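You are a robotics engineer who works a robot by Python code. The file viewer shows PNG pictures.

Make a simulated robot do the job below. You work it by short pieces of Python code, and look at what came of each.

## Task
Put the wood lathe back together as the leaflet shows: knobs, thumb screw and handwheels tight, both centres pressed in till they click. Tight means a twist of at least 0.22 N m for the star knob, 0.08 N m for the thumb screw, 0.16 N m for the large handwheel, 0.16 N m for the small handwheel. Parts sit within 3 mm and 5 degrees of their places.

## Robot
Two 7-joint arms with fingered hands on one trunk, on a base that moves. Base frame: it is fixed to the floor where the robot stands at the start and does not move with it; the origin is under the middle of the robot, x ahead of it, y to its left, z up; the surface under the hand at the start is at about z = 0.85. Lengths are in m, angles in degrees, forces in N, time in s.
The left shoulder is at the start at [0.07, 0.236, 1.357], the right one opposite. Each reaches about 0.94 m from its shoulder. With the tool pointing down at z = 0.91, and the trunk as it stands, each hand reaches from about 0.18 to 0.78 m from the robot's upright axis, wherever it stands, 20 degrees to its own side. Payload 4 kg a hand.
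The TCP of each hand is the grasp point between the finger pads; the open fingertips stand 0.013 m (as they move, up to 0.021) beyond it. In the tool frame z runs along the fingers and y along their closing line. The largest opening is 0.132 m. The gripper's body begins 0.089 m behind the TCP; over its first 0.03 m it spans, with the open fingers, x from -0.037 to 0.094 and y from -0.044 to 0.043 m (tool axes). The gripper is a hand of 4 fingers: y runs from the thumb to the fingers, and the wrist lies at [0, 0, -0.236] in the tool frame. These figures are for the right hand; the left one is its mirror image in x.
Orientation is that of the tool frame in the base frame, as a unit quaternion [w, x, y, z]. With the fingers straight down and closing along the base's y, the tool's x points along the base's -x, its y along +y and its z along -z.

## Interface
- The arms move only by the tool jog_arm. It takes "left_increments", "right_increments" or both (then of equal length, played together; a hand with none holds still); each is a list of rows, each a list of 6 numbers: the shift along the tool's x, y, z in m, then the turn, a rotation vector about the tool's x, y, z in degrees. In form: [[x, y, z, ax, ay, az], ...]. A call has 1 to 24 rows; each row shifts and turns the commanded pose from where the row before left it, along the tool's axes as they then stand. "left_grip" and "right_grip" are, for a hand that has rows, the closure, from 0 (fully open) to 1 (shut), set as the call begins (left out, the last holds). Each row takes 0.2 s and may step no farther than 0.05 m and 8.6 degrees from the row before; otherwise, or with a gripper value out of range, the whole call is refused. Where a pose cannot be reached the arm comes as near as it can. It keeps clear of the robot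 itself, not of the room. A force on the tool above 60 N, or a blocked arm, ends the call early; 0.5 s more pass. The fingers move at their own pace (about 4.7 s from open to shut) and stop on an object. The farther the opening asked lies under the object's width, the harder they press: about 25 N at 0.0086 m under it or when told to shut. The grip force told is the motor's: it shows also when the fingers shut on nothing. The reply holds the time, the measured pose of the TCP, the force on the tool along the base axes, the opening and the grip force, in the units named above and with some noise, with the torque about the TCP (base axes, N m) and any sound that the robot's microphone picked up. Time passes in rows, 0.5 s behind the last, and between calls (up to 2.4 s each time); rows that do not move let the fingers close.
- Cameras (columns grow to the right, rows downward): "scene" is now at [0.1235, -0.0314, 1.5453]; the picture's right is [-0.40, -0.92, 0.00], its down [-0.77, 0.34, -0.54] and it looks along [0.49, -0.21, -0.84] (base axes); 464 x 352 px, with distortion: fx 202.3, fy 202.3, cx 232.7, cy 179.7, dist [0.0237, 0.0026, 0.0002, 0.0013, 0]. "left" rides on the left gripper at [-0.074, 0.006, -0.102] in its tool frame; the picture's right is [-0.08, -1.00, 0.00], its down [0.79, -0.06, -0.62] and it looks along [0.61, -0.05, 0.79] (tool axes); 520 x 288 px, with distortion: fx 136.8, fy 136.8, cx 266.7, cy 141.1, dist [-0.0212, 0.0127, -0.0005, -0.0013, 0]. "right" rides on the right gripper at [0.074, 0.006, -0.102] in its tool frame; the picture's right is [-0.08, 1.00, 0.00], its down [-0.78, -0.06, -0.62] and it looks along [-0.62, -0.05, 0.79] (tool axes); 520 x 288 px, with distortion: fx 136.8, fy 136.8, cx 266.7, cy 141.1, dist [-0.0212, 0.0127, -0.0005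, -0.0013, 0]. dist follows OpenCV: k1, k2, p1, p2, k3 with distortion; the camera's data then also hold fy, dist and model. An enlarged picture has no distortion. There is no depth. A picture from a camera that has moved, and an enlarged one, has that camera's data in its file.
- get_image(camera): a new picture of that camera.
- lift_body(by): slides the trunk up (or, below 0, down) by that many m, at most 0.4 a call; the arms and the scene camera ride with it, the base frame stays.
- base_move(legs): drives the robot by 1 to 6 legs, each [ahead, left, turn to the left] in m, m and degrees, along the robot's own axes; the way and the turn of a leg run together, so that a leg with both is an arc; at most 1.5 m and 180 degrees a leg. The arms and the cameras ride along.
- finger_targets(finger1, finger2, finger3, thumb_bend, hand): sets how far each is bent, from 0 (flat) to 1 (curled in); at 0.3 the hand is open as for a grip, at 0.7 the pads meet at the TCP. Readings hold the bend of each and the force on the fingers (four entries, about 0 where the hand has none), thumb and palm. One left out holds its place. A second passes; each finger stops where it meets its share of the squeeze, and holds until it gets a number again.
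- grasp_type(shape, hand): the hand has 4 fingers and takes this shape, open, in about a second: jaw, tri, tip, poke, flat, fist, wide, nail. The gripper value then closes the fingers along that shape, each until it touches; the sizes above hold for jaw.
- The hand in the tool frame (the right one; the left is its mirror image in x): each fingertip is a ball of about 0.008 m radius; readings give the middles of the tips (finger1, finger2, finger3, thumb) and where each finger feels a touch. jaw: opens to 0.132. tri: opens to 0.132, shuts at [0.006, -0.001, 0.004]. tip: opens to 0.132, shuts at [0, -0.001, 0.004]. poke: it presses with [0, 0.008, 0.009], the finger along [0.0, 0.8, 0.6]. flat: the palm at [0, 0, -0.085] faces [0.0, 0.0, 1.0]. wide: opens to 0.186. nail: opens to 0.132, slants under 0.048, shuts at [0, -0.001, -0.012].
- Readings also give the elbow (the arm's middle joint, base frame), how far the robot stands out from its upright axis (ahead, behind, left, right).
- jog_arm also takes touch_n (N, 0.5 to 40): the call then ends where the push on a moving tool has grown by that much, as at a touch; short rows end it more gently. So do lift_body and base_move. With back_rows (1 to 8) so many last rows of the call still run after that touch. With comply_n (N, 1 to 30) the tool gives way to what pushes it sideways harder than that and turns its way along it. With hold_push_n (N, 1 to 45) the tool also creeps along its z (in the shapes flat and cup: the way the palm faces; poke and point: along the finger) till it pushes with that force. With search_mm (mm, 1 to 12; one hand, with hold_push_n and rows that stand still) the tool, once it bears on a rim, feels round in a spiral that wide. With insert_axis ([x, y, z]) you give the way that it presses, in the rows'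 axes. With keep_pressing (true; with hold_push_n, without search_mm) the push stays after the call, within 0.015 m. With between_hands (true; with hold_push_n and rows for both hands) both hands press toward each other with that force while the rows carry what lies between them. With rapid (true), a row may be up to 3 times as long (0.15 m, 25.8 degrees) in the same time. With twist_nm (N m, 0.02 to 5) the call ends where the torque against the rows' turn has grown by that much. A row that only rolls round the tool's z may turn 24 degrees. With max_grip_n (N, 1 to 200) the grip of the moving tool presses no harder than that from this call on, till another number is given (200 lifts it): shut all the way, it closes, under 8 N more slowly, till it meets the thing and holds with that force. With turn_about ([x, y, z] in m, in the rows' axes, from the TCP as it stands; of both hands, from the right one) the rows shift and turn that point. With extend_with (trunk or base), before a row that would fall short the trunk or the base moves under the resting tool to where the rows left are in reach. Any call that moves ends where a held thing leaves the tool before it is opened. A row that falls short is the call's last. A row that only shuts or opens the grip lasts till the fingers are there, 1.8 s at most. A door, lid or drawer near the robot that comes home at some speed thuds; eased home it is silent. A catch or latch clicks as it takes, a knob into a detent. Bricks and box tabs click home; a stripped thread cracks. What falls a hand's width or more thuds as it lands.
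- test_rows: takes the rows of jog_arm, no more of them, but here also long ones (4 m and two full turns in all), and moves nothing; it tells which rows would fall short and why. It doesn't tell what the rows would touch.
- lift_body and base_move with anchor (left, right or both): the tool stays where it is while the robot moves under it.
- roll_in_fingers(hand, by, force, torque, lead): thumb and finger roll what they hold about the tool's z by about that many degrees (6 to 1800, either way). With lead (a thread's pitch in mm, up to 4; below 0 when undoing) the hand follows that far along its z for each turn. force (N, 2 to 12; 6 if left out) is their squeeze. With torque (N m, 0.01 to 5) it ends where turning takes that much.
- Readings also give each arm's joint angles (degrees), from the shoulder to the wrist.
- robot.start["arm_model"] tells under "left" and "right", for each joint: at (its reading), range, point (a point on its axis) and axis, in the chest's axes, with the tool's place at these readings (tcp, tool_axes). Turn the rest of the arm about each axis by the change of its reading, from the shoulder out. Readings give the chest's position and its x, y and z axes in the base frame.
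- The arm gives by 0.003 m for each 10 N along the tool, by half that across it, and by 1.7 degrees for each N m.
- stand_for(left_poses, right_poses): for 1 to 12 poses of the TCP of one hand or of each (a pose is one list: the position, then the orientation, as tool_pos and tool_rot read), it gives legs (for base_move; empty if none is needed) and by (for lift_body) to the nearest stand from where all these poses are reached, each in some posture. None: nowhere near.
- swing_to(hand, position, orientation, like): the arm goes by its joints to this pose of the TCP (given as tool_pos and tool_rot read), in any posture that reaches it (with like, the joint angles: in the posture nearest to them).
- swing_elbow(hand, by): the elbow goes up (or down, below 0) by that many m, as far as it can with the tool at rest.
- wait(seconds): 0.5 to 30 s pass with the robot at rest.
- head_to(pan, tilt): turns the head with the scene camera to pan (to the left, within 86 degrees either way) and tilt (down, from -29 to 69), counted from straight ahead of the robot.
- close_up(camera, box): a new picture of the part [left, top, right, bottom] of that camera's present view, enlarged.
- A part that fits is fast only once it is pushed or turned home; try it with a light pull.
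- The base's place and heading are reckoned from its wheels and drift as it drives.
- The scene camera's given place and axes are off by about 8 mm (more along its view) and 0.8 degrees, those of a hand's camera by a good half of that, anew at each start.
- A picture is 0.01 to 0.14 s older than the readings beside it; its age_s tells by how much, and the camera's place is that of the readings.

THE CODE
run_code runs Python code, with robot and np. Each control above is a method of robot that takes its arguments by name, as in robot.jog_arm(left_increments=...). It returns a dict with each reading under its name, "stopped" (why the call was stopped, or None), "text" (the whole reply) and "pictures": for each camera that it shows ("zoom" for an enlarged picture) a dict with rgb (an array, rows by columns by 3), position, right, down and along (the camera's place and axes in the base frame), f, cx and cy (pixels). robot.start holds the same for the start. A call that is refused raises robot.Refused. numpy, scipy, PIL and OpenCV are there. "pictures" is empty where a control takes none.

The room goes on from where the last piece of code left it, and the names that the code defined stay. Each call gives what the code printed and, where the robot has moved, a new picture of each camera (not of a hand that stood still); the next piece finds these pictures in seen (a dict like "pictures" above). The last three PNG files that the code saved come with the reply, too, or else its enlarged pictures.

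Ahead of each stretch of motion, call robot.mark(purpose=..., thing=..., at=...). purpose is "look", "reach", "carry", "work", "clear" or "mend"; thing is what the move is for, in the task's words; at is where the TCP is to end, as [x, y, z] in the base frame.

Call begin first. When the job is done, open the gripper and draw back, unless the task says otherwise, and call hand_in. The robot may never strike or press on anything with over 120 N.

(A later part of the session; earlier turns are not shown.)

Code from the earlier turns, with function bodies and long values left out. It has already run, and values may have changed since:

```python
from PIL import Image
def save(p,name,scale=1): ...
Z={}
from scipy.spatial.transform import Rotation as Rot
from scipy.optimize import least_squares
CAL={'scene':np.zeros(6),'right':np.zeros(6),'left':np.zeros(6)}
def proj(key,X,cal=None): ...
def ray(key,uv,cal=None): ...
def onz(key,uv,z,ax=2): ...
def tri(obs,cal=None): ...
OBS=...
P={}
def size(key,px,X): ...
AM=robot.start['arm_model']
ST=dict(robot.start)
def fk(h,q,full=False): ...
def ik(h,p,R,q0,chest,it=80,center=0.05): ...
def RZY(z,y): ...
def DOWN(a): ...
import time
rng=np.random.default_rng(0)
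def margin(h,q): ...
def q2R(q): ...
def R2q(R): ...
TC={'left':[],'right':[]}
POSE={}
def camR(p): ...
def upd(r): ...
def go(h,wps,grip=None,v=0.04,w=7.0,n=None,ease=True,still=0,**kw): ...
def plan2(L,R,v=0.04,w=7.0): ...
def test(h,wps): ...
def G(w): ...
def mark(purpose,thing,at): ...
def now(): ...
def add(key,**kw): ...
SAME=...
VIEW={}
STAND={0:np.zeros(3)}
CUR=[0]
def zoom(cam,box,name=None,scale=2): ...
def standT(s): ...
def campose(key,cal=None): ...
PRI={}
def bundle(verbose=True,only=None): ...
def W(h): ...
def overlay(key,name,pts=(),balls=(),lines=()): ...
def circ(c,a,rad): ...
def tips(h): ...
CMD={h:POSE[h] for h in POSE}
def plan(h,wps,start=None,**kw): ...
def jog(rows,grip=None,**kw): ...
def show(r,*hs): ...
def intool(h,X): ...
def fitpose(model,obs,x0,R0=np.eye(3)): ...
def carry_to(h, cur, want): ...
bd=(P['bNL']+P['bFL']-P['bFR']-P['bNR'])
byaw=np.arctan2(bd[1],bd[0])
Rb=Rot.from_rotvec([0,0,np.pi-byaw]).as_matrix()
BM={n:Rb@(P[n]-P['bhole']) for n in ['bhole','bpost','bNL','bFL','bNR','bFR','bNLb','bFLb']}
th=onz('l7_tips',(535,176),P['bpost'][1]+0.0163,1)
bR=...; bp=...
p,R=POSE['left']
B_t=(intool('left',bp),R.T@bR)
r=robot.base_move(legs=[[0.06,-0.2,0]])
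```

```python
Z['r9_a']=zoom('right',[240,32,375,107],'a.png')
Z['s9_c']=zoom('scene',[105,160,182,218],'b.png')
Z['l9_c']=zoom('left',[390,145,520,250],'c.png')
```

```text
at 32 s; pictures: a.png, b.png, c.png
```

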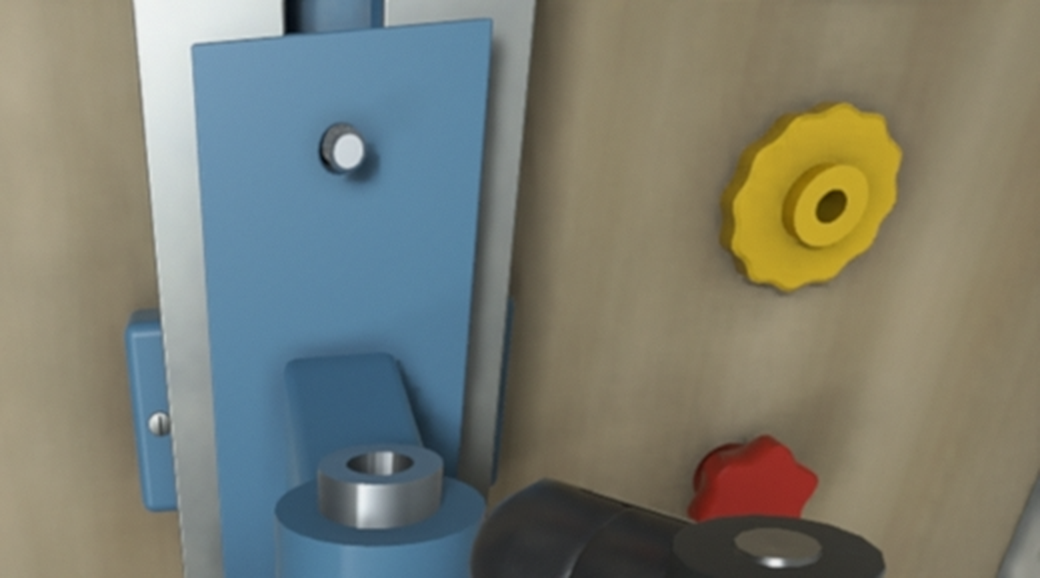

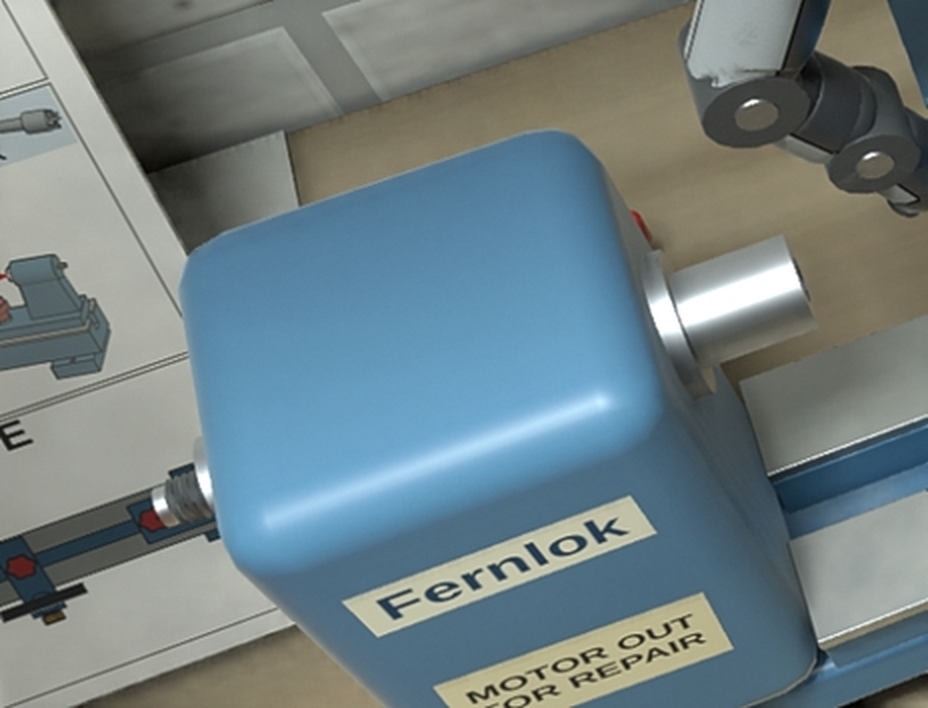

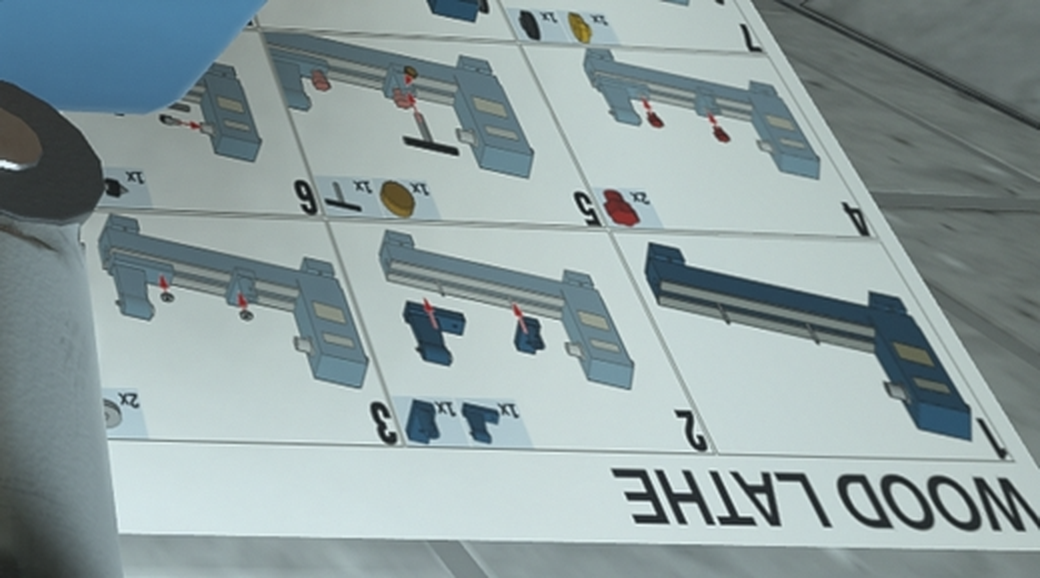

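```python
add('l9_a',footL=(860,259),nose=(706,513))
add('l9_b',footR=(509,86),stud2=(660,346),bedNN=(243,125),quill=(270,443),TNL=(717,224),TFL=(793,428),TNR=(224,188))
add('s9_a',footL=(179,267),peg1=(231,617),peg2=(414,538),rscrew=(337,589),rackLF=(144,606),rscrew2=(807,352),railNL=(338,98))
add('s_rack1',rscrew2=(687,212)); add('s_rack2',rscrew2=(206,454)); add('s_bed1',railNL=(568,583),lab1=(257,475),lab2=(494,393),lab3=(268,518),lab4=(497,437)); add('r_head',nose=(649,216),railFNL=(637,84)); add('r_bed',railNL=(880,109))
add('s9_b',black=(243,182),yellow=(457,138),red2=(640,69),stud2=(560,300),footR=(788,462),bedNN=(893,340),quill=(694,135),TNL=(546,413),TFL=(470,280),TNR=(876,288))
add('r9_a',stud2=(348,151),yellow=(831,205),footR=(159,423),quill=(380,464),TNL=(192,45),TFL=(492,18))
add('s9_c',lab1=(342,602),lab2=(632,495),lab3=(377,637),lab4=(657,532),railNL=(821,641))
SAME+= [(2,['TNL','TFL','TNR']),(2,['quill','nose']),(2,['railNL','bedNN'])]
RAW={}
def upd(r):
    ST.update({k:v for k,v in r.items() if k!='pictures'})
    for h in ('left','right'):
        p=r.get('pictures',{}).get(h) or robot.get_image(camera=h)['pictures'][h]
        Rt=q2R(ST[h+'_tool_rot']); Rc=camR(p)
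        if h+'_tool_pos' in r: TC[h].append((Rt.T@(np.array(p['position'])-ST[h+'_tool_pos']),Rt.T@Rc))
        t=np.mean([a for a,b in TC[h]],0); Rm=Rot.from_matrix([b for a,b in TC[h]]).mean().as_matrix()
        R=Rc@Rm.T; Rs,ts=standT(STAND[CUR[0]]); POSE[h]=(Rs@(np.array(p['position'])-R@t)+ts,Rs@R)
    return r
def rebundle(*only):
    rel={h:(intool(h,CMD[h][0]),POSE[h][1].T@CMD[h][1]) for h in POSE}
    t0=time.time(); bundle(only=list(only) or ['x'],verbose=False); now()
    for h in POSE: p,R=POSE[h]; CMD[h]=(p+R@rel[h][0],R@rel[h][1])
    bad=[(n,k,round(float(np.linalg.norm(proj(k,P[n])-uv)),1)) for n in OBS if n in P for k,uv in OBS[n].items() if np.linalg.norm(proj(k,P[n])-uv)>3.5]
    print('bad',bad,'dt',round(time.time()-t0,1))
rebundle('stud1','stud2','nose','quill','TNL','TFL','TNR','peg1','peg2','railNL','bedNN','footL','footR','black','yellow','red2')
print({k:(np.r_[v[:3]*1000,np.degrees(v[3:])]).round(2) for k,v in VIEW.items()})
```

```text
scene [-5.7  2.1 -7.4] [0.3  0.13 0.42]
right [ 0.9 -0.3  9.3] [-0.14  0.22 -0.32]
left [2.  0.3 6.3] [ 0.06 -0.08  0.46]
stand 1 [0.6201 3.059 ] 0.020713640484737568
peg1 [ 0.4049 -0.0825  0.8706] [0.1, 0.5, 0.5, 1.0, 0.4]
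peg2 [ 0.4049 -0.1324  0.8706] [0.3, 0.3, 0.4, 0.5]
footL [ 0.5035 -0.0929  0.8754] [0.8, 0.5, 0.9, 0.4, 0.1, 0.4]
footR [ 0.503  -0.5321  0.8754] [0.7, 0.3, 0.6, 1.1, 1.2, 0.4, 0.6, 0.6, 0.6]
stud1 [ 0.5551 -0.2829  0.957 ] [1.3, 0.7, 0.8, 0.9, 0.8]
stud2 [ 0.5546 -0.4558  0.9569] [0.9, 1.1, 0.7, 0.3, 0.7, 1.6, 0.9, 0.4]
black [ 0.7164 -0.3957  0.8724] [0.2, 0.5, 0.9]
yellow [ 0.702  -0.4869  0.8718] [0.5, 0.9, 0.9, 0.1, 0.3, 0.0, 0.3]
red2 [ 0.6955 -0.5678  0.8835] [1.2, 2.8, 2.8, 0.5, 0.5, 3.7]
bedNN [ 0.5094 -0.5714  0.9246] [1.1, 1.6, 1.9, 1.6, 0.8, 0.5, 1.0]
nose [ 0.5547 -0.1865  1.0248] [0.4, 0.3]
quill [ 0.5539 -0.4994  1.0248] [0.2, 0.6, 0.3]
TNL [ 0.5228 -0.4355  0.9422] [0.3, 0.6, 0.4]
TFL [ 0.5861 -0.4358  0.9421] [0.7, 1.2, 0.2]
TNR [ 0.5221 -0.5681  0.9422] [0.6, 1.2]
railNL [ 0.5103 -0.1537  0.9246] [1.2, 1.4, 0.2, 0.4]
bad [('tailFL', 'r_tail', 3.8), ('red2', 's9_b', 3.7), ('rackLF', 'l2_rack', 3.8)] dt 7.0
{'l': array([ 0.01,  0.45, -0.08, -0.01,  0.  ,  0.  ]), 'l2': array([-0.95,  0.16,  1.03, -0.03, -0.07, -0.01]), 'r': array([-0.17,  0.26,  0.04, -0.  , -0.01, -0.05]), 'r2': array([-0.16, -0.71, -0.02,  0.03, -0.03, -0.01]), 's': array([-0.11,  0.  ,  0.19,  0.01, -0.02, -0.01]), 'r4': array([ 0.07,  0.97,  0.04, -0.04, -0.  ,  0.04]), 's4': array([-0.04, -0.04,  0.01, -0.  , -0.01, -0.02]), 'r6': array([-0.19, -0.17, -0.17,  0.01, -0.01, -0.01]), 's6': array([-0.02,  0.03, -0.01, -0.01, -0.  ,  0.01]), 'l7': array([ 0.96, -0.3 , -0.34,  0.03,  0.02, -0.01]), 'r7': array([ 0.09,  0.03,  0.25, -0.01,  0.02, -0.  ]), 's7': array([-0.02, -0.  , -0.01,  0.  , -0.01, -0.  ]), 'l9': array([ 0.02, -0.24, -0.01,  0.02,  0.02,  0.03]), 'r9': array([ 0.58, -0.12, -0.08,  0.  ,  0.03,  0.02]), 's9': array([ 0.19,  0.02, -0.19, -0.01,  0.05,  0.03])}
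at 32 s; pictures: none, as the robot has not moved
```

```python
def held(h,T): p,R=POSE[h]; return p+R@T[0],R@T[1]
w_=carry_to('left',held('left',B_t),(P['stud1']+[0,0,0.0174+0.006],np.eye(3))); print(w_)
r=go('left',[(w_[0]+[0,0,0.06],w_[1]),w_],v=.02,still=1)
Z['l10_a']=zoom('left',[175,55,355,175],'a.png')
Z['s10_a']=zoom('scene',[165,160,242,218],'b.png')
```

```text
(array([ 0.5247, -0.283 ,  0.9778]), array([[ 1.    ,  0.0042, -0.0048],
       [ 0.0042, -1.    , -0.008 ],
       [-0.0048,  0.008 , -1.    ]]))
t 34.5 stopped: None
  * left_touch [[-0.0232, 0.0217, 0.005], [0.0001, 0.0212, 0.0047], [0.0222, 0.0207, 0.0051], [0.0, -0.0221, 0.003]]
  * left joints allow a turn about the tool's z of [160.0, -80.0]
  left pos [ 0.5236 -0.2805  0.9781] cmd-pos [ 1.1 -2.5 -0.3] z [-0.005  -0.0063 -1.    ] y [ 0.0055 -1.      0.0063]
   F [-0.1, -0.4, -2.7] M [-0.02, 0.03, 0.01] w 0.0356 gf 24.9 ff [8.0, 8.3, 7.6, 0.1, 23.8, 0.0] q [102.0, -5.2, -116.9, 89.9, -61.5, 12.0, 95.6]
at 35 s; pictures: scene, left, a.png, b.png
```

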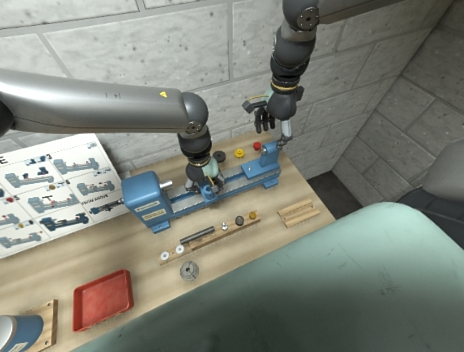

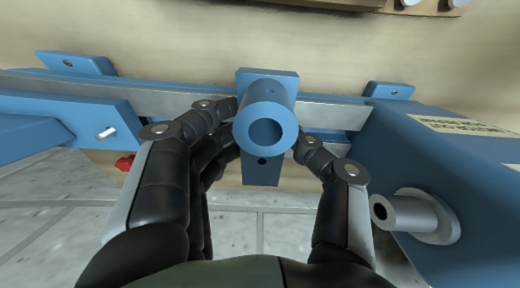

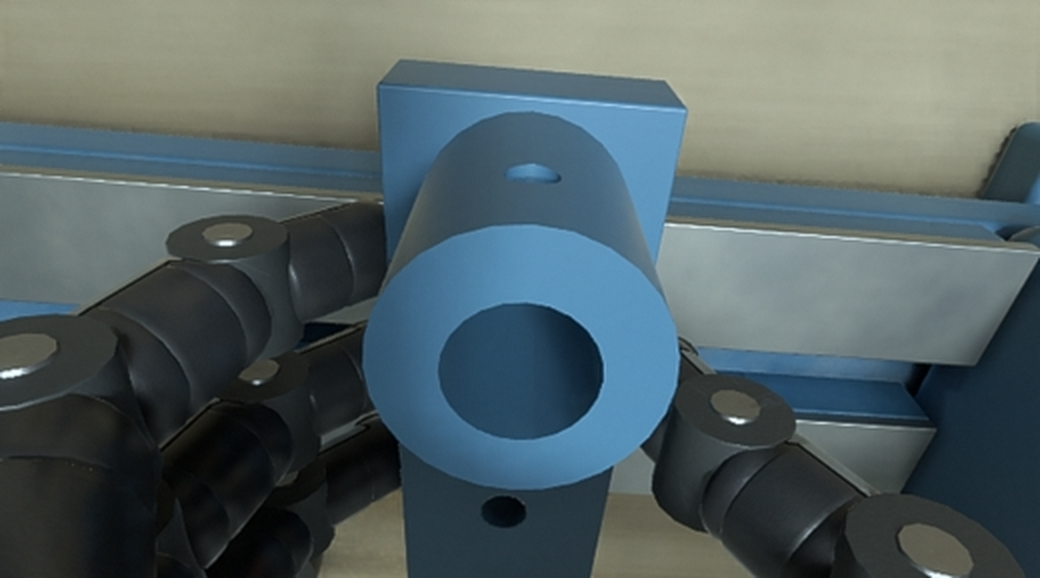

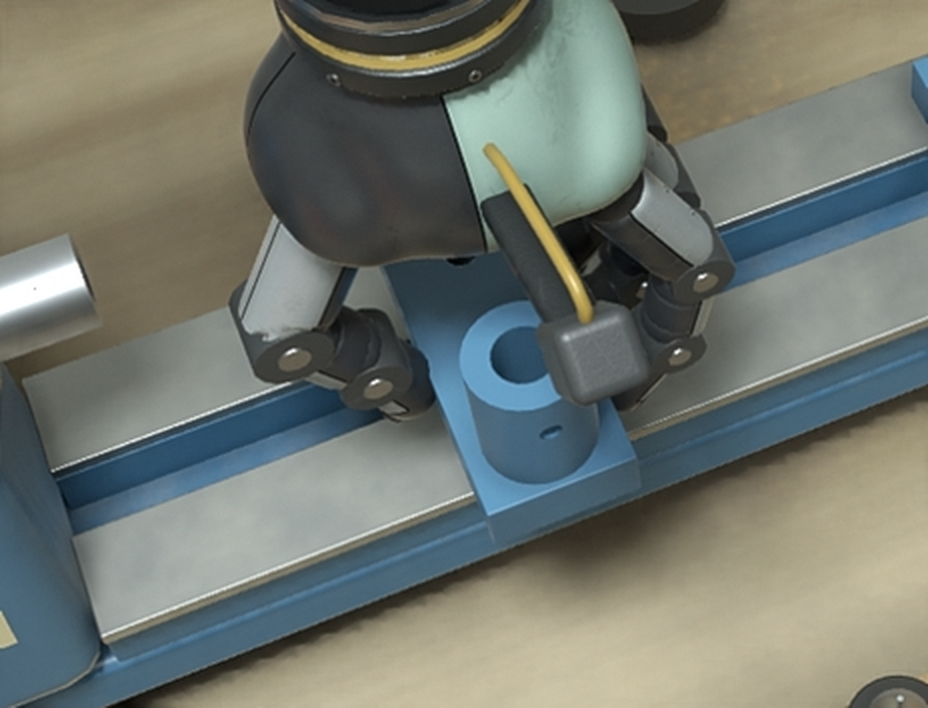

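```python
Z['l10_b']=zoom('left',[30,45,160,160],'a.png')
Z['l10_c']=zoom('left',[320,75,450,235],'b.png')
for k,ns in [('l10_b',['footR','stud2','TNL','TFL']),('l10_c',['footL','nose','railNL'])]:
    for n in ns: print(k,n,proj(k,P[n]).round(1))
bp,bR=held('left',B_t); print(bp-P['stud1'],[proj('s10_a',bp+bR@BM[n]).round(1) for n in ['bNL','bFL','bpost','th']],proj('s10_a',P['railNL']))
```

```text
l10_b footR [381.3  99.4]
l10_b stud2 [520.3 463.4]
l10_b TNL [589.9 302.5]
l10_b TFL [735.  531.7]
l10_c footL [557.9  58.9]
l10_c nose [505.8 486.9]
l10_c railNL [478.9 114. ]
[-0.0011  0.0025  0.0237] [array([637.7, 451.4]), array([489.2, 510.5]), array([525.4, 351.1]), array([553.1, 423.9])] [106.2806 634.9903]
at 35 s; pictures: a.png, b.png
```

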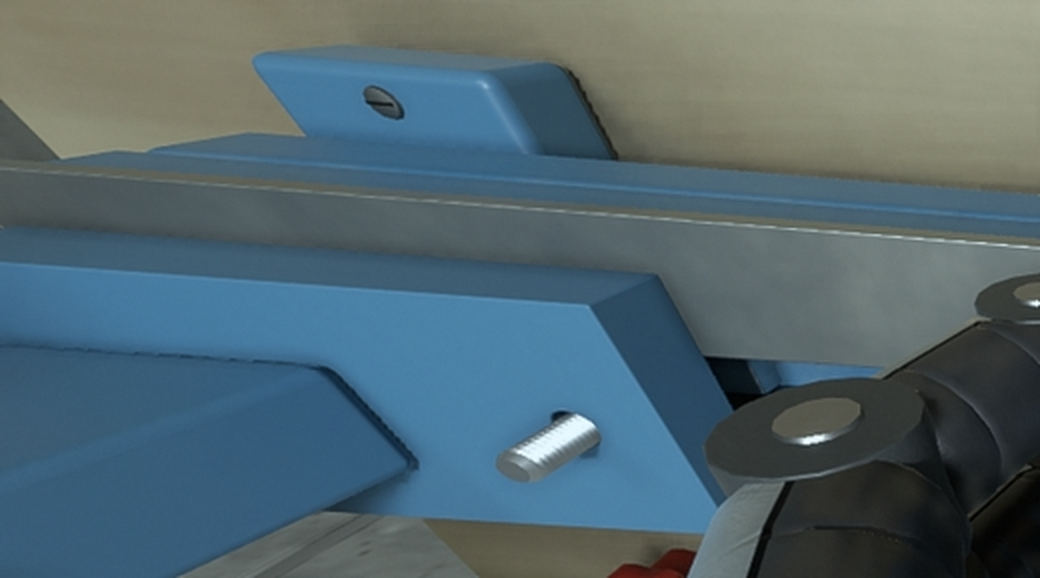

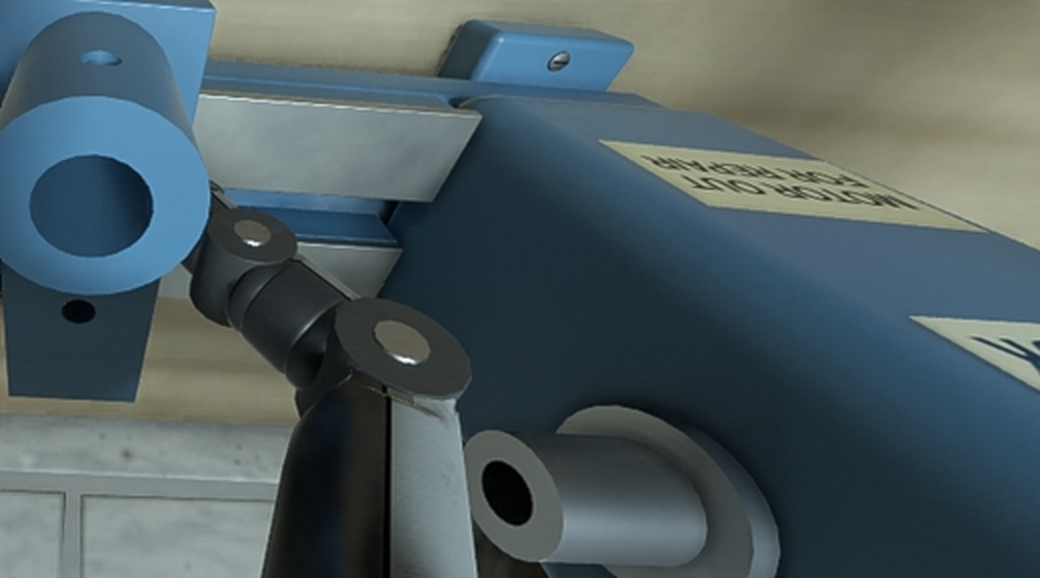

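```python
add('l10_b',footR=(383,103),stud2=(515,469),TNL=(590,305))
add('l10_c',footL=(559,61),nose=(507,492),railNL=(482,115),lab4=(909,317),railFNL=(403,248))
add('s10_a',railNL=(104,636),railFNL=(51,472))
def viewfit(obs,rot=0.15):
    # obs: list of (key,name,uv) of one view; fits that view's pose error against the map
    v=obs[0][0].split('_')[0]; sg=np.array([.002]*3+[np.radians(rot)]*3)
    def res(x):
        cal={**CAL,**VIEW,**STAND,v:x}
        return np.concatenate([x/sg]+[(proj(k,P[n],cal)-uv)/1.2 for k,n,uv in obs])
    s=least_squares(res,np.zeros(6),x_scale=1e-3,loss='soft_l1'); VIEW[v]=s.x
    print(v,'shift world mm',(campose(obs[0][0])[1]@s.x[:3]*1000).round(1),'rot',np.degrees(s.x[3:]).round(2),'res',(s.fun[6:]*1.2).round(1))
def vf(v,**kw): viewfit([(k,n,uv) for n in OBS if n in P for k,uv in OBS[n].items() if k.split('_')[0]==v],**kw)
vf('l10'); 
bp,bR=fitpose(BM,[('l10_a',n,uv) for n,uv in dict(bhole=(503,512),bpost=(521,371),bNL=(377,85),bFL=(687,107),bNLb=(398,60),bFLb=(667,80)).items()],bp)
print(bp-P['stud1'],[proj('s10_a',bp+bR@BM[n]).round(1) for n in ['bNL','bFL','bpost','th']])
```

```text
l10 shift world mm [ 0.   0.8 -1.3] rot [ 0.12 -0.24 -0.06] res [ 3.  -0.4 -0.5 -0.1  2.8 -1.9  2.8  3.2 -2.7  1.   0.2  1.3 -3.9 -2.2]
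res [-0.1 -0.1  0.1 -0.1 -0.  -0.2 -0.2  0.3 -0.3  0.4  0.7 -0.3]
pos [ 0.5532 -0.2804  0.9796] rot [-0.1178  0.1129 -0.0173]
[-0.0019  0.0025  0.0226] [array([638.8, 455.4]), array([490.4, 514.6]), array([526. , 355.4]), array([553.8, 428.2])]
at 35 s; pictures: none, as the robot has not moved
```

```python
rebundle('stud1','stud2','nose','quill','TNL','railNL','railFNL')
bp,bR=fitpose(BM,[('l10_a',n,uv) for n,uv in dict(bhole=(503,512),bpost=(521,371),bNL=(377,85),bFL=(687,107),bNLb=(398,60),bFLb=(667,80)).items()],bp)
print(bp-P['stud1'],[proj('s10_a',bp+bR@BM[n]).round(1) for n in ['bNL','bFL','bpost','th']]); print(VIEW['l10'])
```

```text
scene [-5.2  2.  -7.6] [0.3  0.09 0.41]
right [ 0.8 -0.4  9.1] [-0.16  0.25 -0.33]
left [ 2.2 -0.   6.3] [ 0.05 -0.1   0.43]
stand 1 [0.5759 3.0483] 0.008591482923123643
stud1 [ 0.5548 -0.2828  0.9577] [1.0, 0.5, 0.3, 0.7, 1.0]
stud2 [ 0.5544 -0.4557  0.9576] [1.3, 0.6, 0.9, 0.4, 1.1, 2.9, 0.8, 0.1, 1.7]
nose [ 0.5547 -0.1865  1.0249] [0.2, 0.6, 0.4]
quill [ 0.5539 -0.4993  1.0249] [0.2, 0.7, 0.3]
TNL [ 0.5227 -0.4354  0.9421] [0.5, 0.6, 0.4, 0.6]
railNL [ 0.51   -0.1536  0.9249] [0.9, 1.6, 0.6, 0.7, 1.2, 0.5]
railFNL [ 0.5669 -0.1526  0.9233] [1.2, 1.6, 0.3]
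bad [('tailFL', 'r_tail', 3.8), ('red2', 's9_b', 3.7), ('rackLF', 'l2_rack', 3.9)] dt 5.2
res [-0.1 -0.1  0.1 -0.1 -0.  -0.2 -0.2  0.3 -0.3  0.4  0.7 -0.3]
pos [ 0.5529 -0.2807  0.9803] rot [0.0521 0.0119 0.066 ]
[-0.0019  0.0021  0.0226] [array([638.9, 455.7]), array([490.4, 514.9]), array([526.5, 355.6]), array([554.2, 428.5])]
[ 0.     -0.0005  0.0003  0.0003 -0.0005 -0.0001]
at 35 s; pictures: none, as the robot has not moved
```

```python
aim=POSE['left'][0]+[0.0022,-0.0021,0]
r=go('left',[(aim+[0,0,-0.002],None)],n=2,ease=False,still=1)
e=aim-POSE['left'][0]; e[2]=0; print(e)
c=CMD['left'][0]+e
r=go('left',[(c+[0,0,-0.001],None),(c+[0,0,-0.040],None)],v=.003,ease=False,touch_n=4)
Z['l11_a']=zoom('left',[175,55,355,175],'a.png')
Z['s11_a']=zoom('scene',[165,165,242,223],'b.png')
```

```text
t 35.3 stopped: None
  * left_touch [[-0.0229, 0.0209, 0.005], [0.0009, 0.0202, 0.0048], [0.0232, 0.0212, 0.0054], [-0.0004, -0.0212, 0.0021]]
  * left joints allow a turn about the tool's z of [160.0, -80.0]
  left pos [ 0.5258 -0.2809  0.9754] cmd-pos [-0.  -1.7  0.7] z [-0.0029 -0.0058 -1.    ] y [ 0.0049 -1.      0.0058]
   F [0.5, -0.4, -3.0] M [0.01, -0.02, -0.01] w 0.0356 gf 24.7 ff [8.2, 8.2, 7.6, 0.0, 24.0, 0.0] q [101.8, -5.3, -117.1, 89.4, -61.4, 12.0, 95.3]
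[-0.     -0.0017  0.    ]
t 38.8 stopped: stopped in row 14 (left hand): the force on the tool changed by as much as was asked; the commanded pose now lies on the row's line, as far along as the tool got
  * left_touch [[-0.023, 0.0204, 0.0051], [0.0001, 0.0204, 0.0049], [0.0228, 0.0203, 0.0051], [-0.0001, -0.0219, 0.0036]]
  * left joints allow a turn about the tool's z of [150.0, -90.0]
  * stopped in row 14 (left hand) the force on the tool changed by as much as was asked; the commanded pose now lies on the row's line, as far along as the tool got
  left pos [ 0.5256 -0.2826  0.9402] cmd-pos [0. 0. 0.] z [-0.004  -0.0073 -1.    ] y [ 0.0051 -1.      0.0073]
   F [-0.9, 0.0, -2.0] M [0.01, 0.02, -0.01] w 0.036 gf 24.7 ff [8.1, 8.2, 7.9, 0.1, 24.2, 0.0] q [97.7, -6.7, -119.3, 86.3, -59.9, 9.5, 93.9]
at 39 s; pictures: scene, left, a.png, b.png
```

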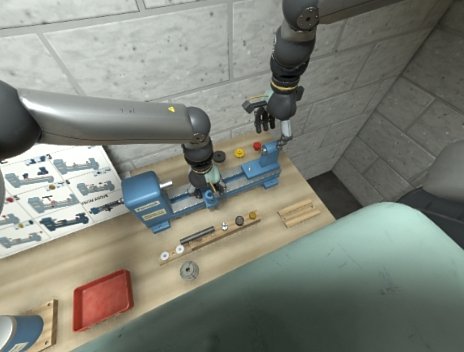

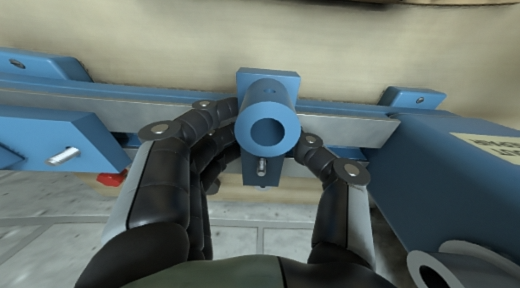

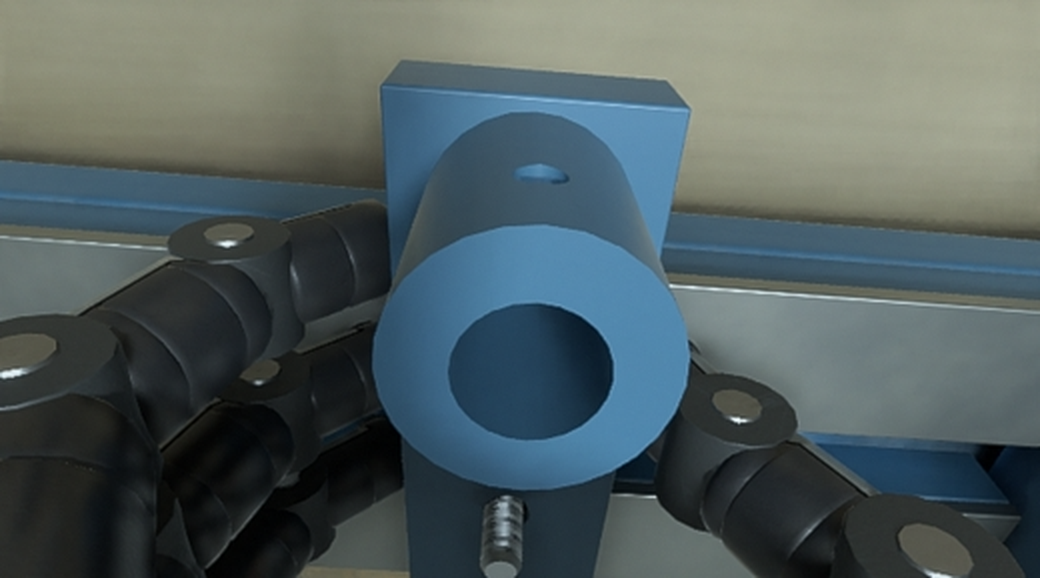

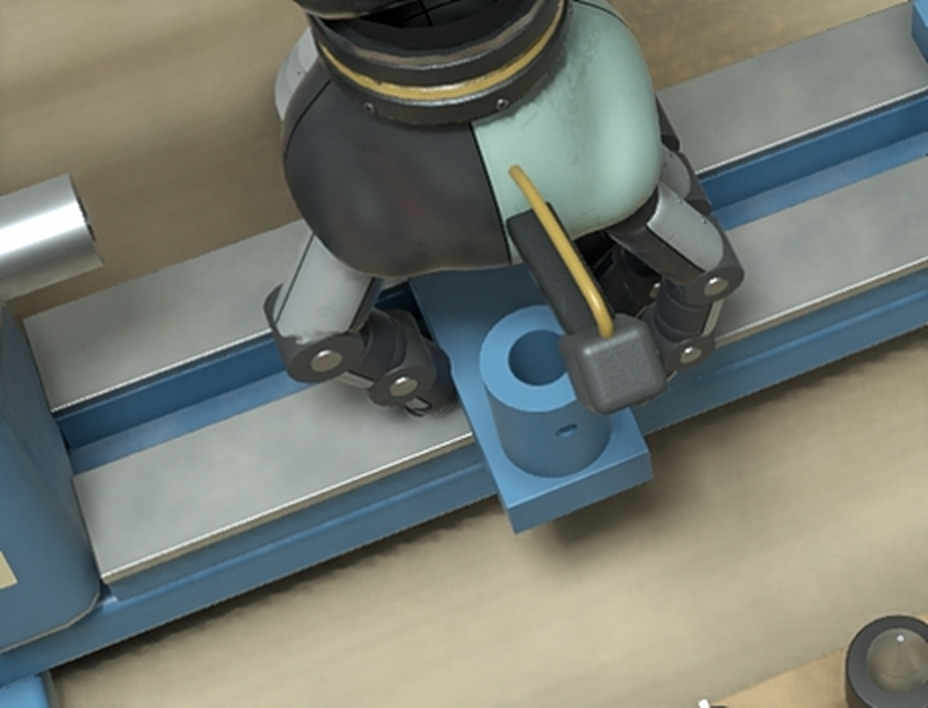

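```python
test('right',[([.42,-.3,1.05],DOWN(90)),([.405,-.132,1.0],DOWN(180)),([.405,-.132,.87],DOWN(180))])
test('right',[([.42,-.3,1.05],DOWN(0)),([.405,-.132,1.0],DOWN(0)),([.405,-.132,.87],DOWN(0))])
test('right',[([.695,-.568,1.1],DOWN(0)),([.695,-.568,.88],DOWN(0))])
def chest(): Rs,ts=standT(STAND[CUR[0]]); return Rs@np.array(ST['chest position'])+ts
def allik(h,p,R,n=30,c=None):
    lo,hi=np.array(AM[h]['range']).T; out=[]
    for i in range(n):
        q,e,el=ik(h,p,R,lo+(hi-lo)*rng.random(7),chest() if c is None else c,it=60)
        if e<1e-3 and not any(np.abs(q-o[0]).max()<12 for o in out): out.append((q,el))
    for q,el in sorted(out,key=lambda o:o[0][0]): print('  ',q.round(0),'m',round(margin(h,q)),'elbow',el.round(2))
for n,p,R in [('now',*POSE['right']),('washer2',[.405,-.132,.87],DOWN(0)),('stud2',[.554,-.456,.96],DOWN(0)),('knob2',[.695,-.568,.88],DOWN(0)),('thumb pick',[.405,-.4,.89],DOWN(0)),('thumb ins',[.455,-.283,.971],RZY([1,0,0],[0,-1,0]))]:
    print(n); allik('right',p,R)
```

```text
right right hand would fall short: row 1, 2, 3 (row 1: the arm would meet the other arm; short by 0.048 m and 18.0 degrees; another posture of the arm reaches the last pose; with extend_with the robot looks for a place from which the rows are in reach)
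right fingertips at the last pose, as now bent (base frame): [[0.365, -0.158, 0.864], [0.365, -0.135, 0.864], [0.366, -0.112, 0.865], [0.442, -0.135, 0.867]]
right right hand would fall short: row 1, 2, 3 (row 1: joint 1, 7 at its end (1 is at the shoulder); short by 0.118 m and 0.0 degrees; another posture of the arm reaches the last pose; with extend_with the robot looks for a place from which the rows are in reach)
right fingertips at the last pose, as now bent (base frame): [[0.441, -0.112, 0.864], [0.441, -0.135, 0.864], [0.44, -0.158, 0.865], [0.364, -0.135, 0.867]]
right right hand would fall short: row 2 (row 2: joint 1, 2 at its end (1 is at the shoulder); short by 0.155 m and 0.0 degrees; another posture of the arm reaches the last pose; with extend_with the robot looks for a place from which the rows are in reach)
right fingertips at the last pose, as now bent (base frame): [[0.731, -0.548, 0.875], [0.731, -0.571, 0.875], [0.73, -0.594, 0.876], [0.654, -0.571, 0.878]]
now
   [-39. 135.  36. 120. -63.  23. 154.] m 12 elbow [ 0.31 -0.67  1.54]
   [ 125.   54. -120.  118.  -80.   18.  150.] m 4 elbow [ 0.32 -0.7   1.48]
washer2
   [   7.   -1.  -54.  105.   14. -110.   40.] m 5 elbow [ 0.19 -0.4   1.01]
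   [  11.    1.  -61.  104.   31. -111.   32.] m 4 elbow [ 0.22 -0.42  1.02]
   [  89.   -9. -123.  101.  -57.   -6. -162.] m 14 elbow [ 0.47 -0.36  1.34]
stud2
   [  92.   47. -108.  105.  -74.   -3.  147.] m 10 elbow [ 0.39 -0.67  1.36]
   [ 112.   37. -140.  108.  -51.    7.  155.] m 7 elbow [ 0.41 -0.63  1.45]
knob2
   [  33.    7.    9.   66.    9. -100.  -20.] m 15 elbow [ 0.35 -0.49  1.09]
   [  36.    8.    1.   61.   40. -100.  -45.] m 15 elbow [ 0.36 -0.49  1.1 ]
   [ 37.   8.  21.  59. -45. -99.  23.] m 16 elbow [ 0.36 -0.5   1.1 ]
   [ 39.   8.  -2.  56.  54. -99. -58.] m 16 elbow [ 0.37 -0.48  1.11]
   [  69.   -8.   76.   40.   81.  -22. -119.] m 3 elbow [ 0.46 -0.42  1.24]
   [ 75.  33. -95.  47. -73.  -0. 104.] m 11 elbow [ 0.43 -0.6   1.28]
   [  76.   -8.   96.   45.   75.   -4. -128.] m 9 elbow [ 0.47 -0.42  1.27]
thumb pick
   [ -15.    7.  -11.  129.    8. -113.    5.] m 2 elbow [ 0.07 -0.47  1.02]
   [ -12.   17.  -22.  129.   28. -114.   -1.] m 1 elbow [ 0.09 -0.53  1.02]
   [  75.   47. -106.  126.  -73.  -24.  167.] m 11 elbow [ 0.38 -0.67  1.28]
thumb ins
   [-29.  16. -51. 114.  52.  14.  87.] m 30 elbow [-0.02 -0.51  1.05]
at 39 s; pictures: scene
```

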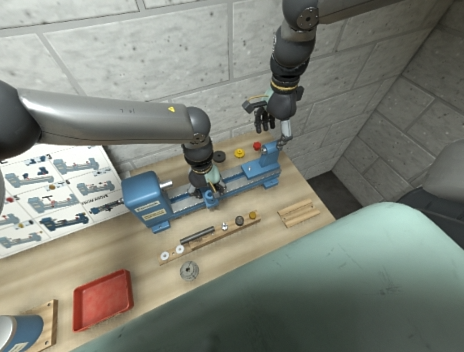

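```python
T2=[('left','w1',[.405,-.0825,.872],DOWN(180)),('left','st1',[.555,-.283,.96],DOWN(180)),('left','st2',[.554,-.456,.96],DOWN(180)),('left','st2up',[.554,-.44,1.02],DOWN(180)),('left','k1',[.697,-.118,.88],DOWN(270)),('left','k1up',[.69,-.25,1.0],DOWN(270)),
('left','livep',[.405,-.348,.9],DOWN(180)),('left','livei',[.555,-.47,1.025],RZY([0,-1,0],[-1,0,0])),('left','blackp',[.716,-.396,.868],DOWN(180)),('left','blackup',[.70,-.396,1.0],DOWN(180)),('left','yelp',[.702,-.487,.865],DOWN(180)),('left','blacki',[.555,0.02,1.025],RZY([0,-1,0],[-1,0,0])),
('right','k2',[.695,-.568,.88],DOWN(90)),('right','k2up',[.68,-.42,1.0],DOWN(90)),('right','st2',[.554,-.456,.975],DOWN(90)),('right','thp',[.405,-.4,.89],DOWN(180)),('right','thi',[.44,-.283,.971],RZY([1,0,0],[0,1,0])),('right','drp',[.405,-.292,.9],DOWN(180)),
('right','dri',[.555,-.21,1.025],RZY([0,1,0],[-1,0,0])),('right','yeli',[.555,-.63,1.025],RZY([0,1,0],[-1,0,0]))]
def evalstand(x,y,yaw,dz,T=T2):
    Rz=Rot.from_rotvec([0,0,np.radians(yaw)]).as_matrix(); out=[]
    for h,n,p,R in T:
        best=-1
        for q0 in ([82.5,20,-108,100,-60,-9,0],[-20,30,-40,110,50,8,0]) if abs(R[2,2])<.5 else ([82.5,20,-108,100,-60,-9,0],):
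            q,e,el=ik(h,Rz.T@(np.array(p)-[x,y,0]),Rz.T@R,q0,np.array([.004,0,1.357+dz]),it=40)
            if e<2e-3: best=max(best,margin(h,q))
        out.append(int(best))
    return out
print(' '*26,' '.join('%7s'%n for h,n,p,R in T2))
for s in [(.07,-.37,0,0),(.07,-.37,0,-.06),(.08,-.4,0,-.06),(.07,-.33,-15,0),(.07,-.33,-15,-.06),(.07,-.28,-22,-.04),(.07,-.37,-10,-.04),(.1,-.35,-10,-.04),(.07,-.25,-28,-.04)]:
    print('%26s'%str(s),' '.join('%7d'%m for m in evalstand(*s)))
```

```text
w1     st1     st2   st2up      k1    k1up   livep   livei  blackp blackup    yelp  blacki      k2    k2up     st2     thp     thi     drp     dri    yeli
       (0.07, -0.37, 0, 0)      14      16      15      17      15      13      17      53      -1      12      -1      14      15      14      16      16      16      16      50      36
   (0.07, -0.37, 0, -0.06)       9      16      17      18      13      13      18      45       4      12      -1      18      13      13      16      18      17      16      49      39
    (0.08, -0.4, 0, -0.06)       9      15      17      18      13      12      15      42      12      13      -1      13      14      14      16      18      13      11      49      44
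     (0.07, -0.33, -15, 0)      10      14      16      17      15      12      16      43      13      13       5      20      14       7      16      16      23       9      36      26
 (0.07, -0.33, -15, -0.06)       1      13      17      17      12      11      14      35      13      13      11      21      12       8      17      18      24       9      38      30
 (0.07, -0.28, -22, -0.04)       0      13      16      17      13      11      17      36      13      13      12      16      -1       0      16      17      31      10      34      15
 (0.07, -0.37, -10, -0.04)       8      14      17      17      13      12      15      39      13      13       8      17      12      11      17      17      18       7      39      37
  (0.1, -0.35, -10, -0.04)       3      15      17      18      13      12      13      35      14      14      10      20      14      14      17      17      22       9      44      36
 (0.07, -0.25, -28, -0.04)      -1      13      16      16      12      10      17      34      14      12      14       6      -1      -1      16      17      33       9      29      -1
at 39 s; pictures: none, as the robot has not moved
```

```python
mark('clear','tool rest holder',[.52,-.283,1.02])
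r=jog({'left':np.array([[0,0,-0.001,0,0,0]]+[[0]*6]*2)},{'left':G(.056)})
mark('reach','washer',[.39,-.0825,.98])
p=CMD['left'][0]
r=go('left',[(p+[0,0,0.065],None),([.45,-.26,1.04],DOWN(250)),([.395,-.16,1.02],DOWN(205)),([.39,-.0825,.98],DOWN(180))],v=.035)
print(ST['robot x, y, heading'])
def drive(x,y,yaw,**kw):
    Rs,ts=standT(STAND[CUR[0]]); c=chest(); ax=Rs@np.array(ST['chest axes'][0]); h0=np.arctan2(ax[1],ax[0]); b=c[:2]-0.004*ax[:2]
    dth=np.radians(yaw)-h0; d=np.array([x,y])-b; a=h0+dth/2
    k=1 if abs(dth)<1e-6 else (dth/2)/np.sin(dth/2)
    leg=[float(k*(np.cos(a)*d[0]+np.sin(a)*d[1])),float(k*(-np.sin(a)*d[0]+np.cos(a)*d[1])),float(np.degrees(dth))]; print(leg)
    r=robot.base_move(legs=[leg],**kw); n=CUR[0]+1; STAND[n]=STAND[CUR[0]].copy(); CUR[0]=n
    upd(r); CMD.update(POSE); show(r,'left','right'); print(r['robot x, y, heading'],r['chest position']); return r
if not r['stopped']: r=drive(.08,-.35,-12,anchor='left')
```

```text
t 39.9 stopped: None
  * left_mean force [0.8, -0.23, 0.11]
  * left joints allow a turn about the tool's z of [150.0, -90.0]
  left pos [ 0.5254 -0.2829  0.9397] cmd-pos [0.2 0.2 1.5] z [-0.003  -0.0076 -1.    ] y [ 0.0044 -1.      0.0076]
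   F [0.8, 0.4, -0.3] M [0.0, 0.0, -0.02] w 0.0499 gf 0.0 ff [0.0, 0.0, 0.1, 0.0, 0.0, 0.0] q [97.7, -6.7, -119.2, 86.4, -59.8, 9.4, 94.0]
t 43.8 stopped: None
  * left joints allow a turn about the tool's z of [190.0, -160.0]
  left pos [ 0.3899 -0.0811  0.9779] cmd-pos [ 0.1 -1.4  2.1] z [-0.0037  0.0011 -1.    ] y [-1.     -0.0007  0.0037]
   F [0.3, -0.3, 0.8] M [0.03, 0.06, -0.02] w 0.0552 gf 0.0 ff [0.0, 0.0, 0.0, 0.1, 0.0, 0.0] q [108.8, 22.9, -125.9, 136.4, -57.9, -7.1, 15.8]
[0.0612, -0.2048, 0.1]
[0.03606652363184889, -0.148396963574895, -12.014321060855334]
t 45.6 stopped: None
  * cut short leg 1
  left pos [ 0.3891 -0.0804  0.9784] cmd-pos [0. 0. 0.] z [ 0.0034 -0.0012 -1.    ] y [-1.      0.0021 -0.0034]
   F [-0.1, -0.7, -0.3] M [-0.01, -0.04, 0.03] w 0.0552 gf 0.0 ff [0.1, 0.0, 0.1, 0.1, 0.0, 0.0] q [110.6, 35.9, -131.5, 143.7, -59.0, -12.2, 12.0]
  right pos [ 0.5073 -0.5739  1.1279] cmd-pos [0. 0. 0.] z [-0.0036  0.0014 -1.    ] y [ 0.9975 -0.0703 -0.0037]
   F [-0.2, 0.3, -0.2] M [0.0, -0.02, 0.05] w 0.0592 gf 0.0 ff [0.0, 0.0, 0.0, 0.0, 0.0, 0.0] q [-38.8, 133.0, 38.0, 120.3, -64.8, 22.8, 153.1]
[0.069, -0.2504, -3.6] [0.0715, -0.2478, 1.3577]
at 46 s; pictures: scene, right, left
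```

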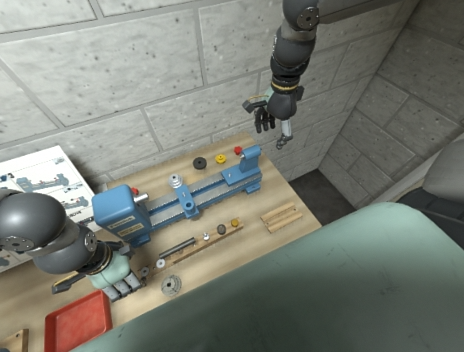

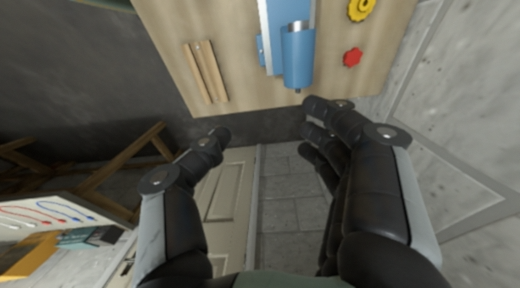

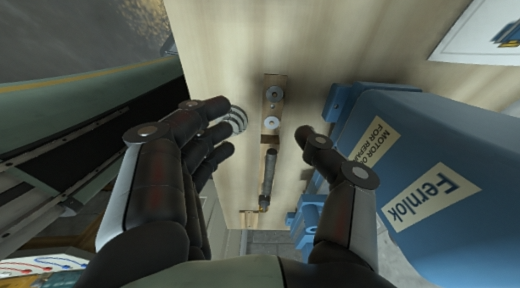

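```python
def shape(h,s):
    r=robot.grasp_type(shape=s,hand=h); upd(r); show(r,h); print(r[h+'_fingertips'],r[h+'_bend']); return r
r=shape('left','tip')
Z['l12_a']=zoom('left',[245,68,365,135],'a.png')
Z['s12_a']=zoom('scene',[120,165,210,233],'b.png')
Z['s12_b']=zoom('scene',[185,140,275,208],'c.png')
```

```text
t 46.5 stopped: None
  left pos [ 0.3902 -0.0809  0.979 ] cmd-pos [-1.1  0.5 -0.6] z [ 0.0045  0.0014 -1.    ] y [-1.      0.0024 -0.0045]
   F [0.2, 0.1, -0.1] M [-0.01, 0.0, -0.01] w 0.1318 gf 0.1 ff [0.0, 0.0, 0.2, 0.0, 0.0, 0.1] q [110.6, 35.8, -131.4, 143.6, -59.0, -12.2, 12.0]
[[-0.0223, 0.0967, -0.0078], [0.0003, 0.0731, 0.006], [0.0232, 0.0958, -0.0072], [0.0004, -0.073, 0.0045]] [0.07, 0.31, 0.08, 0.31]
at 47 s; pictures: scene, left, a.png, b.png, c.png
```

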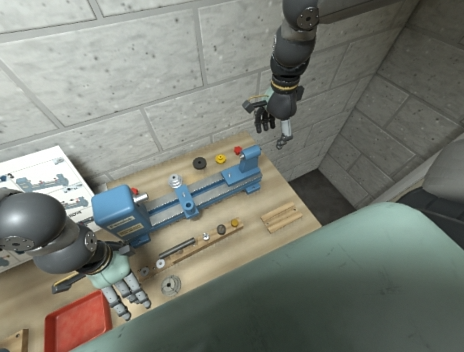

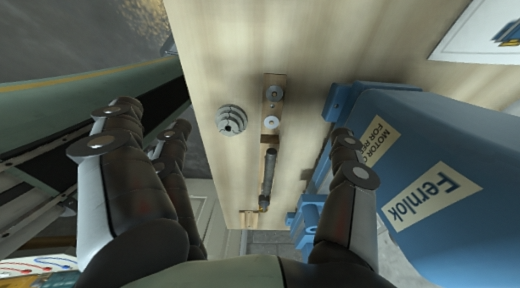

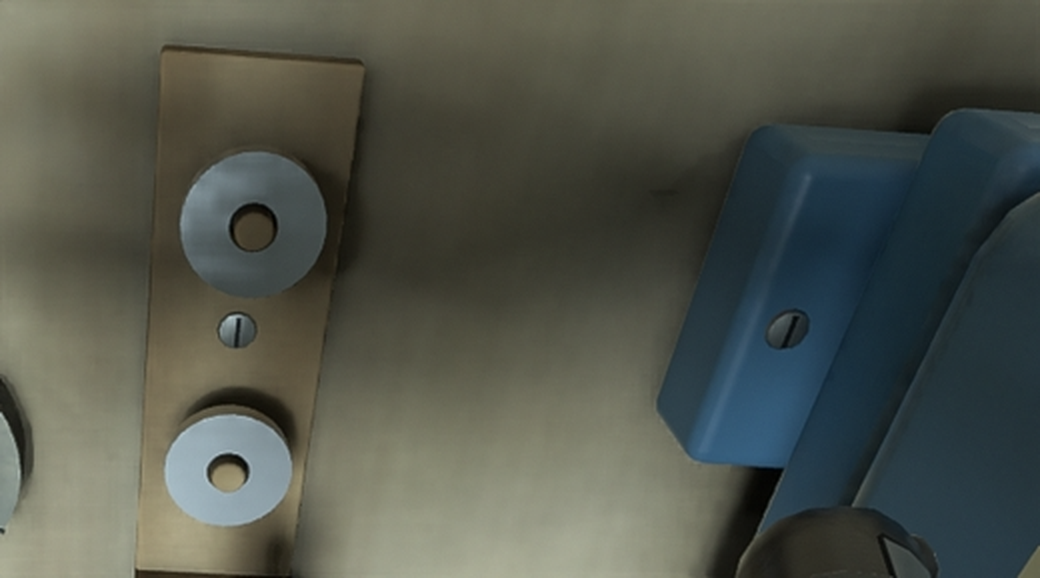

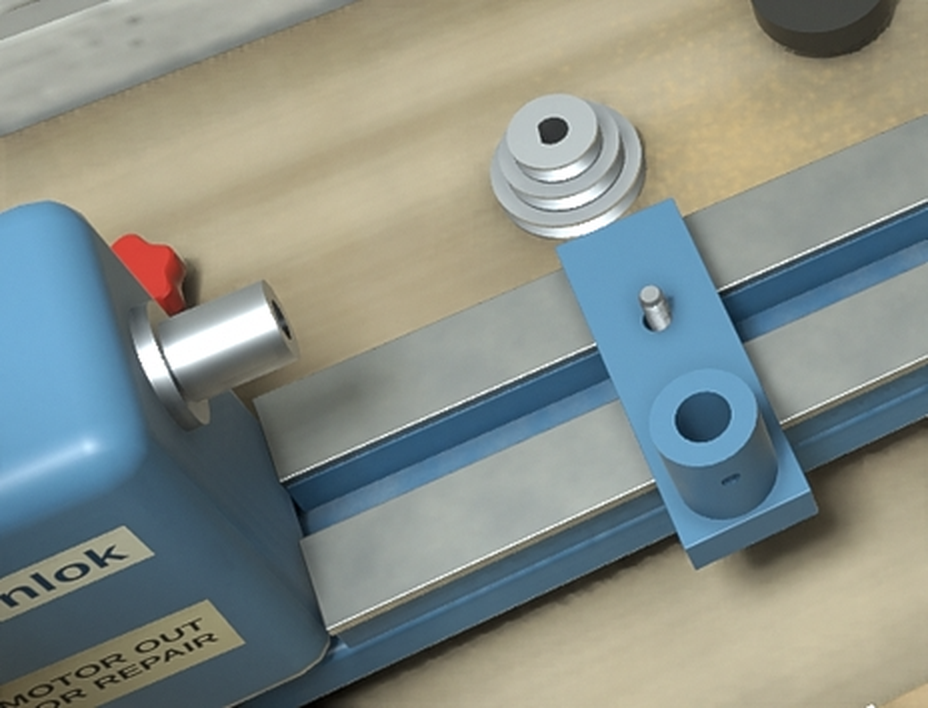

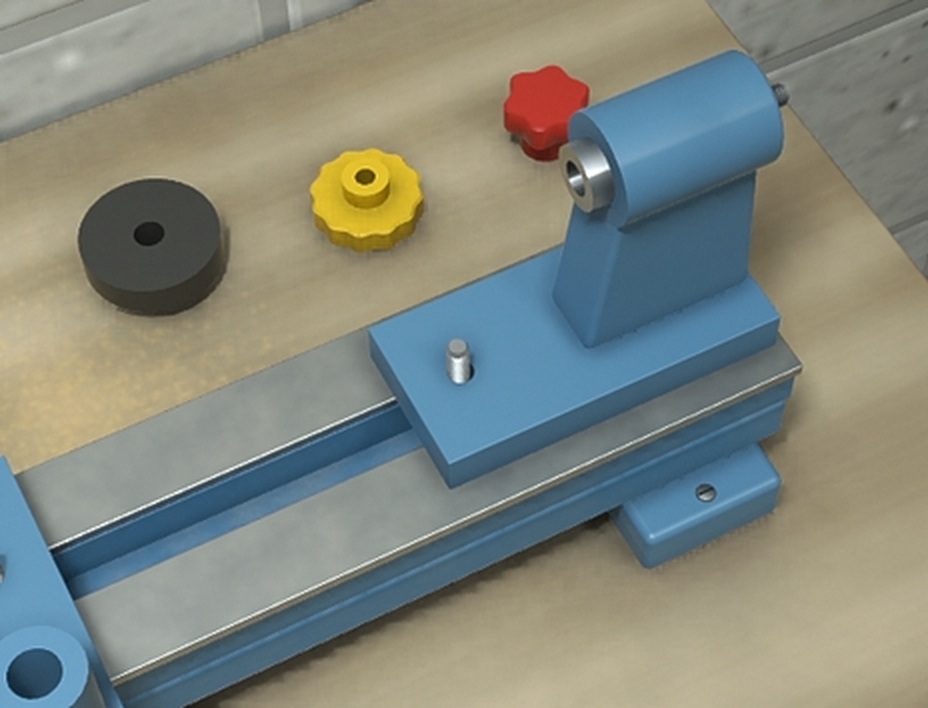

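```python
add('l12_a',peg1=(254,229),peg2=(228,476),rscrew=(237,329),footL=(788,329),rackLN=(161,50),rackLF=(364,65))
add('s12_a',pulley=(553,130),stud1=(651,296),railNL=(330,632),railFNL=(281,483),nose=(281,320),lab2=(124,527),lab4=(155,555),BpostW=(703,416),BFLw=(557,246),BFRw=(673,198),BNRw=(810,491),BNLw=(686,545))
add('s12_b',black=(149,234),yellow=(365,177),red2=(547,96),stud2=(457,348),footR=(706,493),bedNN=(802,367),quill=(576,179),TNL=(449,463),TFL=(369,328),TNR=(779,319))
rebundle('peg1','peg2','stud1','stud2')
zb=P['TNL'][2]; c=[onz('s12_a',OBS[n]['s12_a'],zb) for n in ['BFLw','BFRw','BNRw','BNLw']]; d=c[0]+c[1]-c[2]-c[3]; print(c,'yaw',np.degrees(np.arctan2(d[1],d[0])))
w1=onz('l12_a',(253,227),.868);w2=onz('l12_a',(228,472),.868);print(w1,w2)
L=[circ([w[0],w[1],z],[0,0,1],.013) for w in (w1,w2) for z in (.868,.864)]
overlay('l2_rack','a.png',lines=L); im=Image.open('a.png').crop((220,60,420,260)).resize((800,800),Image.LANCZOS); im.save('a.png')
overlay('l12_a','b.png',lines=L)
```

```text
scene [-5.2  1.8 -7.6] [0.28 0.09 0.43]
right [ 0.7 -0.5  9.2] [-0.16  0.24 -0.32]
left [ 2.  -0.   6.4] [ 0.05 -0.1   0.45]
stand 1 [0.4833 2.9838] 0.013142848252136987
stand 2 [0.3148 1.8079] -0.024484956262694306
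peg1 [ 0.4049 -0.0825  0.8707] [0.2, 0.8, 0.6, 0.8, 0.6, 0.3]
peg2 [ 0.4048 -0.1324  0.8706] [0.4, 0.6, 0.6, 0.2, 0.6]
stud1 [ 0.5547 -0.2828  0.9576] [0.9, 0.5, 0.1, 0.6, 1.0, 0.5]
stud2 [ 0.5543 -0.4556  0.9576] [1.2, 0.9, 0.9, 0.4, 1.1, 2.8, 0.7, 0.1, 2.0, 1.3]
bad [('tailFL', 'r_tail', 3.8), ('red2', 'r4_w', 5.3), ('rackLF', 'l2_rack', 3.8)] dt 6.0
[array([ 0.5969, -0.2616,  0.9422]), array([ 0.5964, -0.3027,  0.9422]), array([ 0.4752, -0.3024,  0.9422]), array([ 0.4765, -0.2618,  0.9422])] yaw -0.021004673928230962
[ 0.405 -0.083  0.868] [ 0.4049 -0.1331  0.868 ]
at 47 s; pictures: a.png, b.png
```

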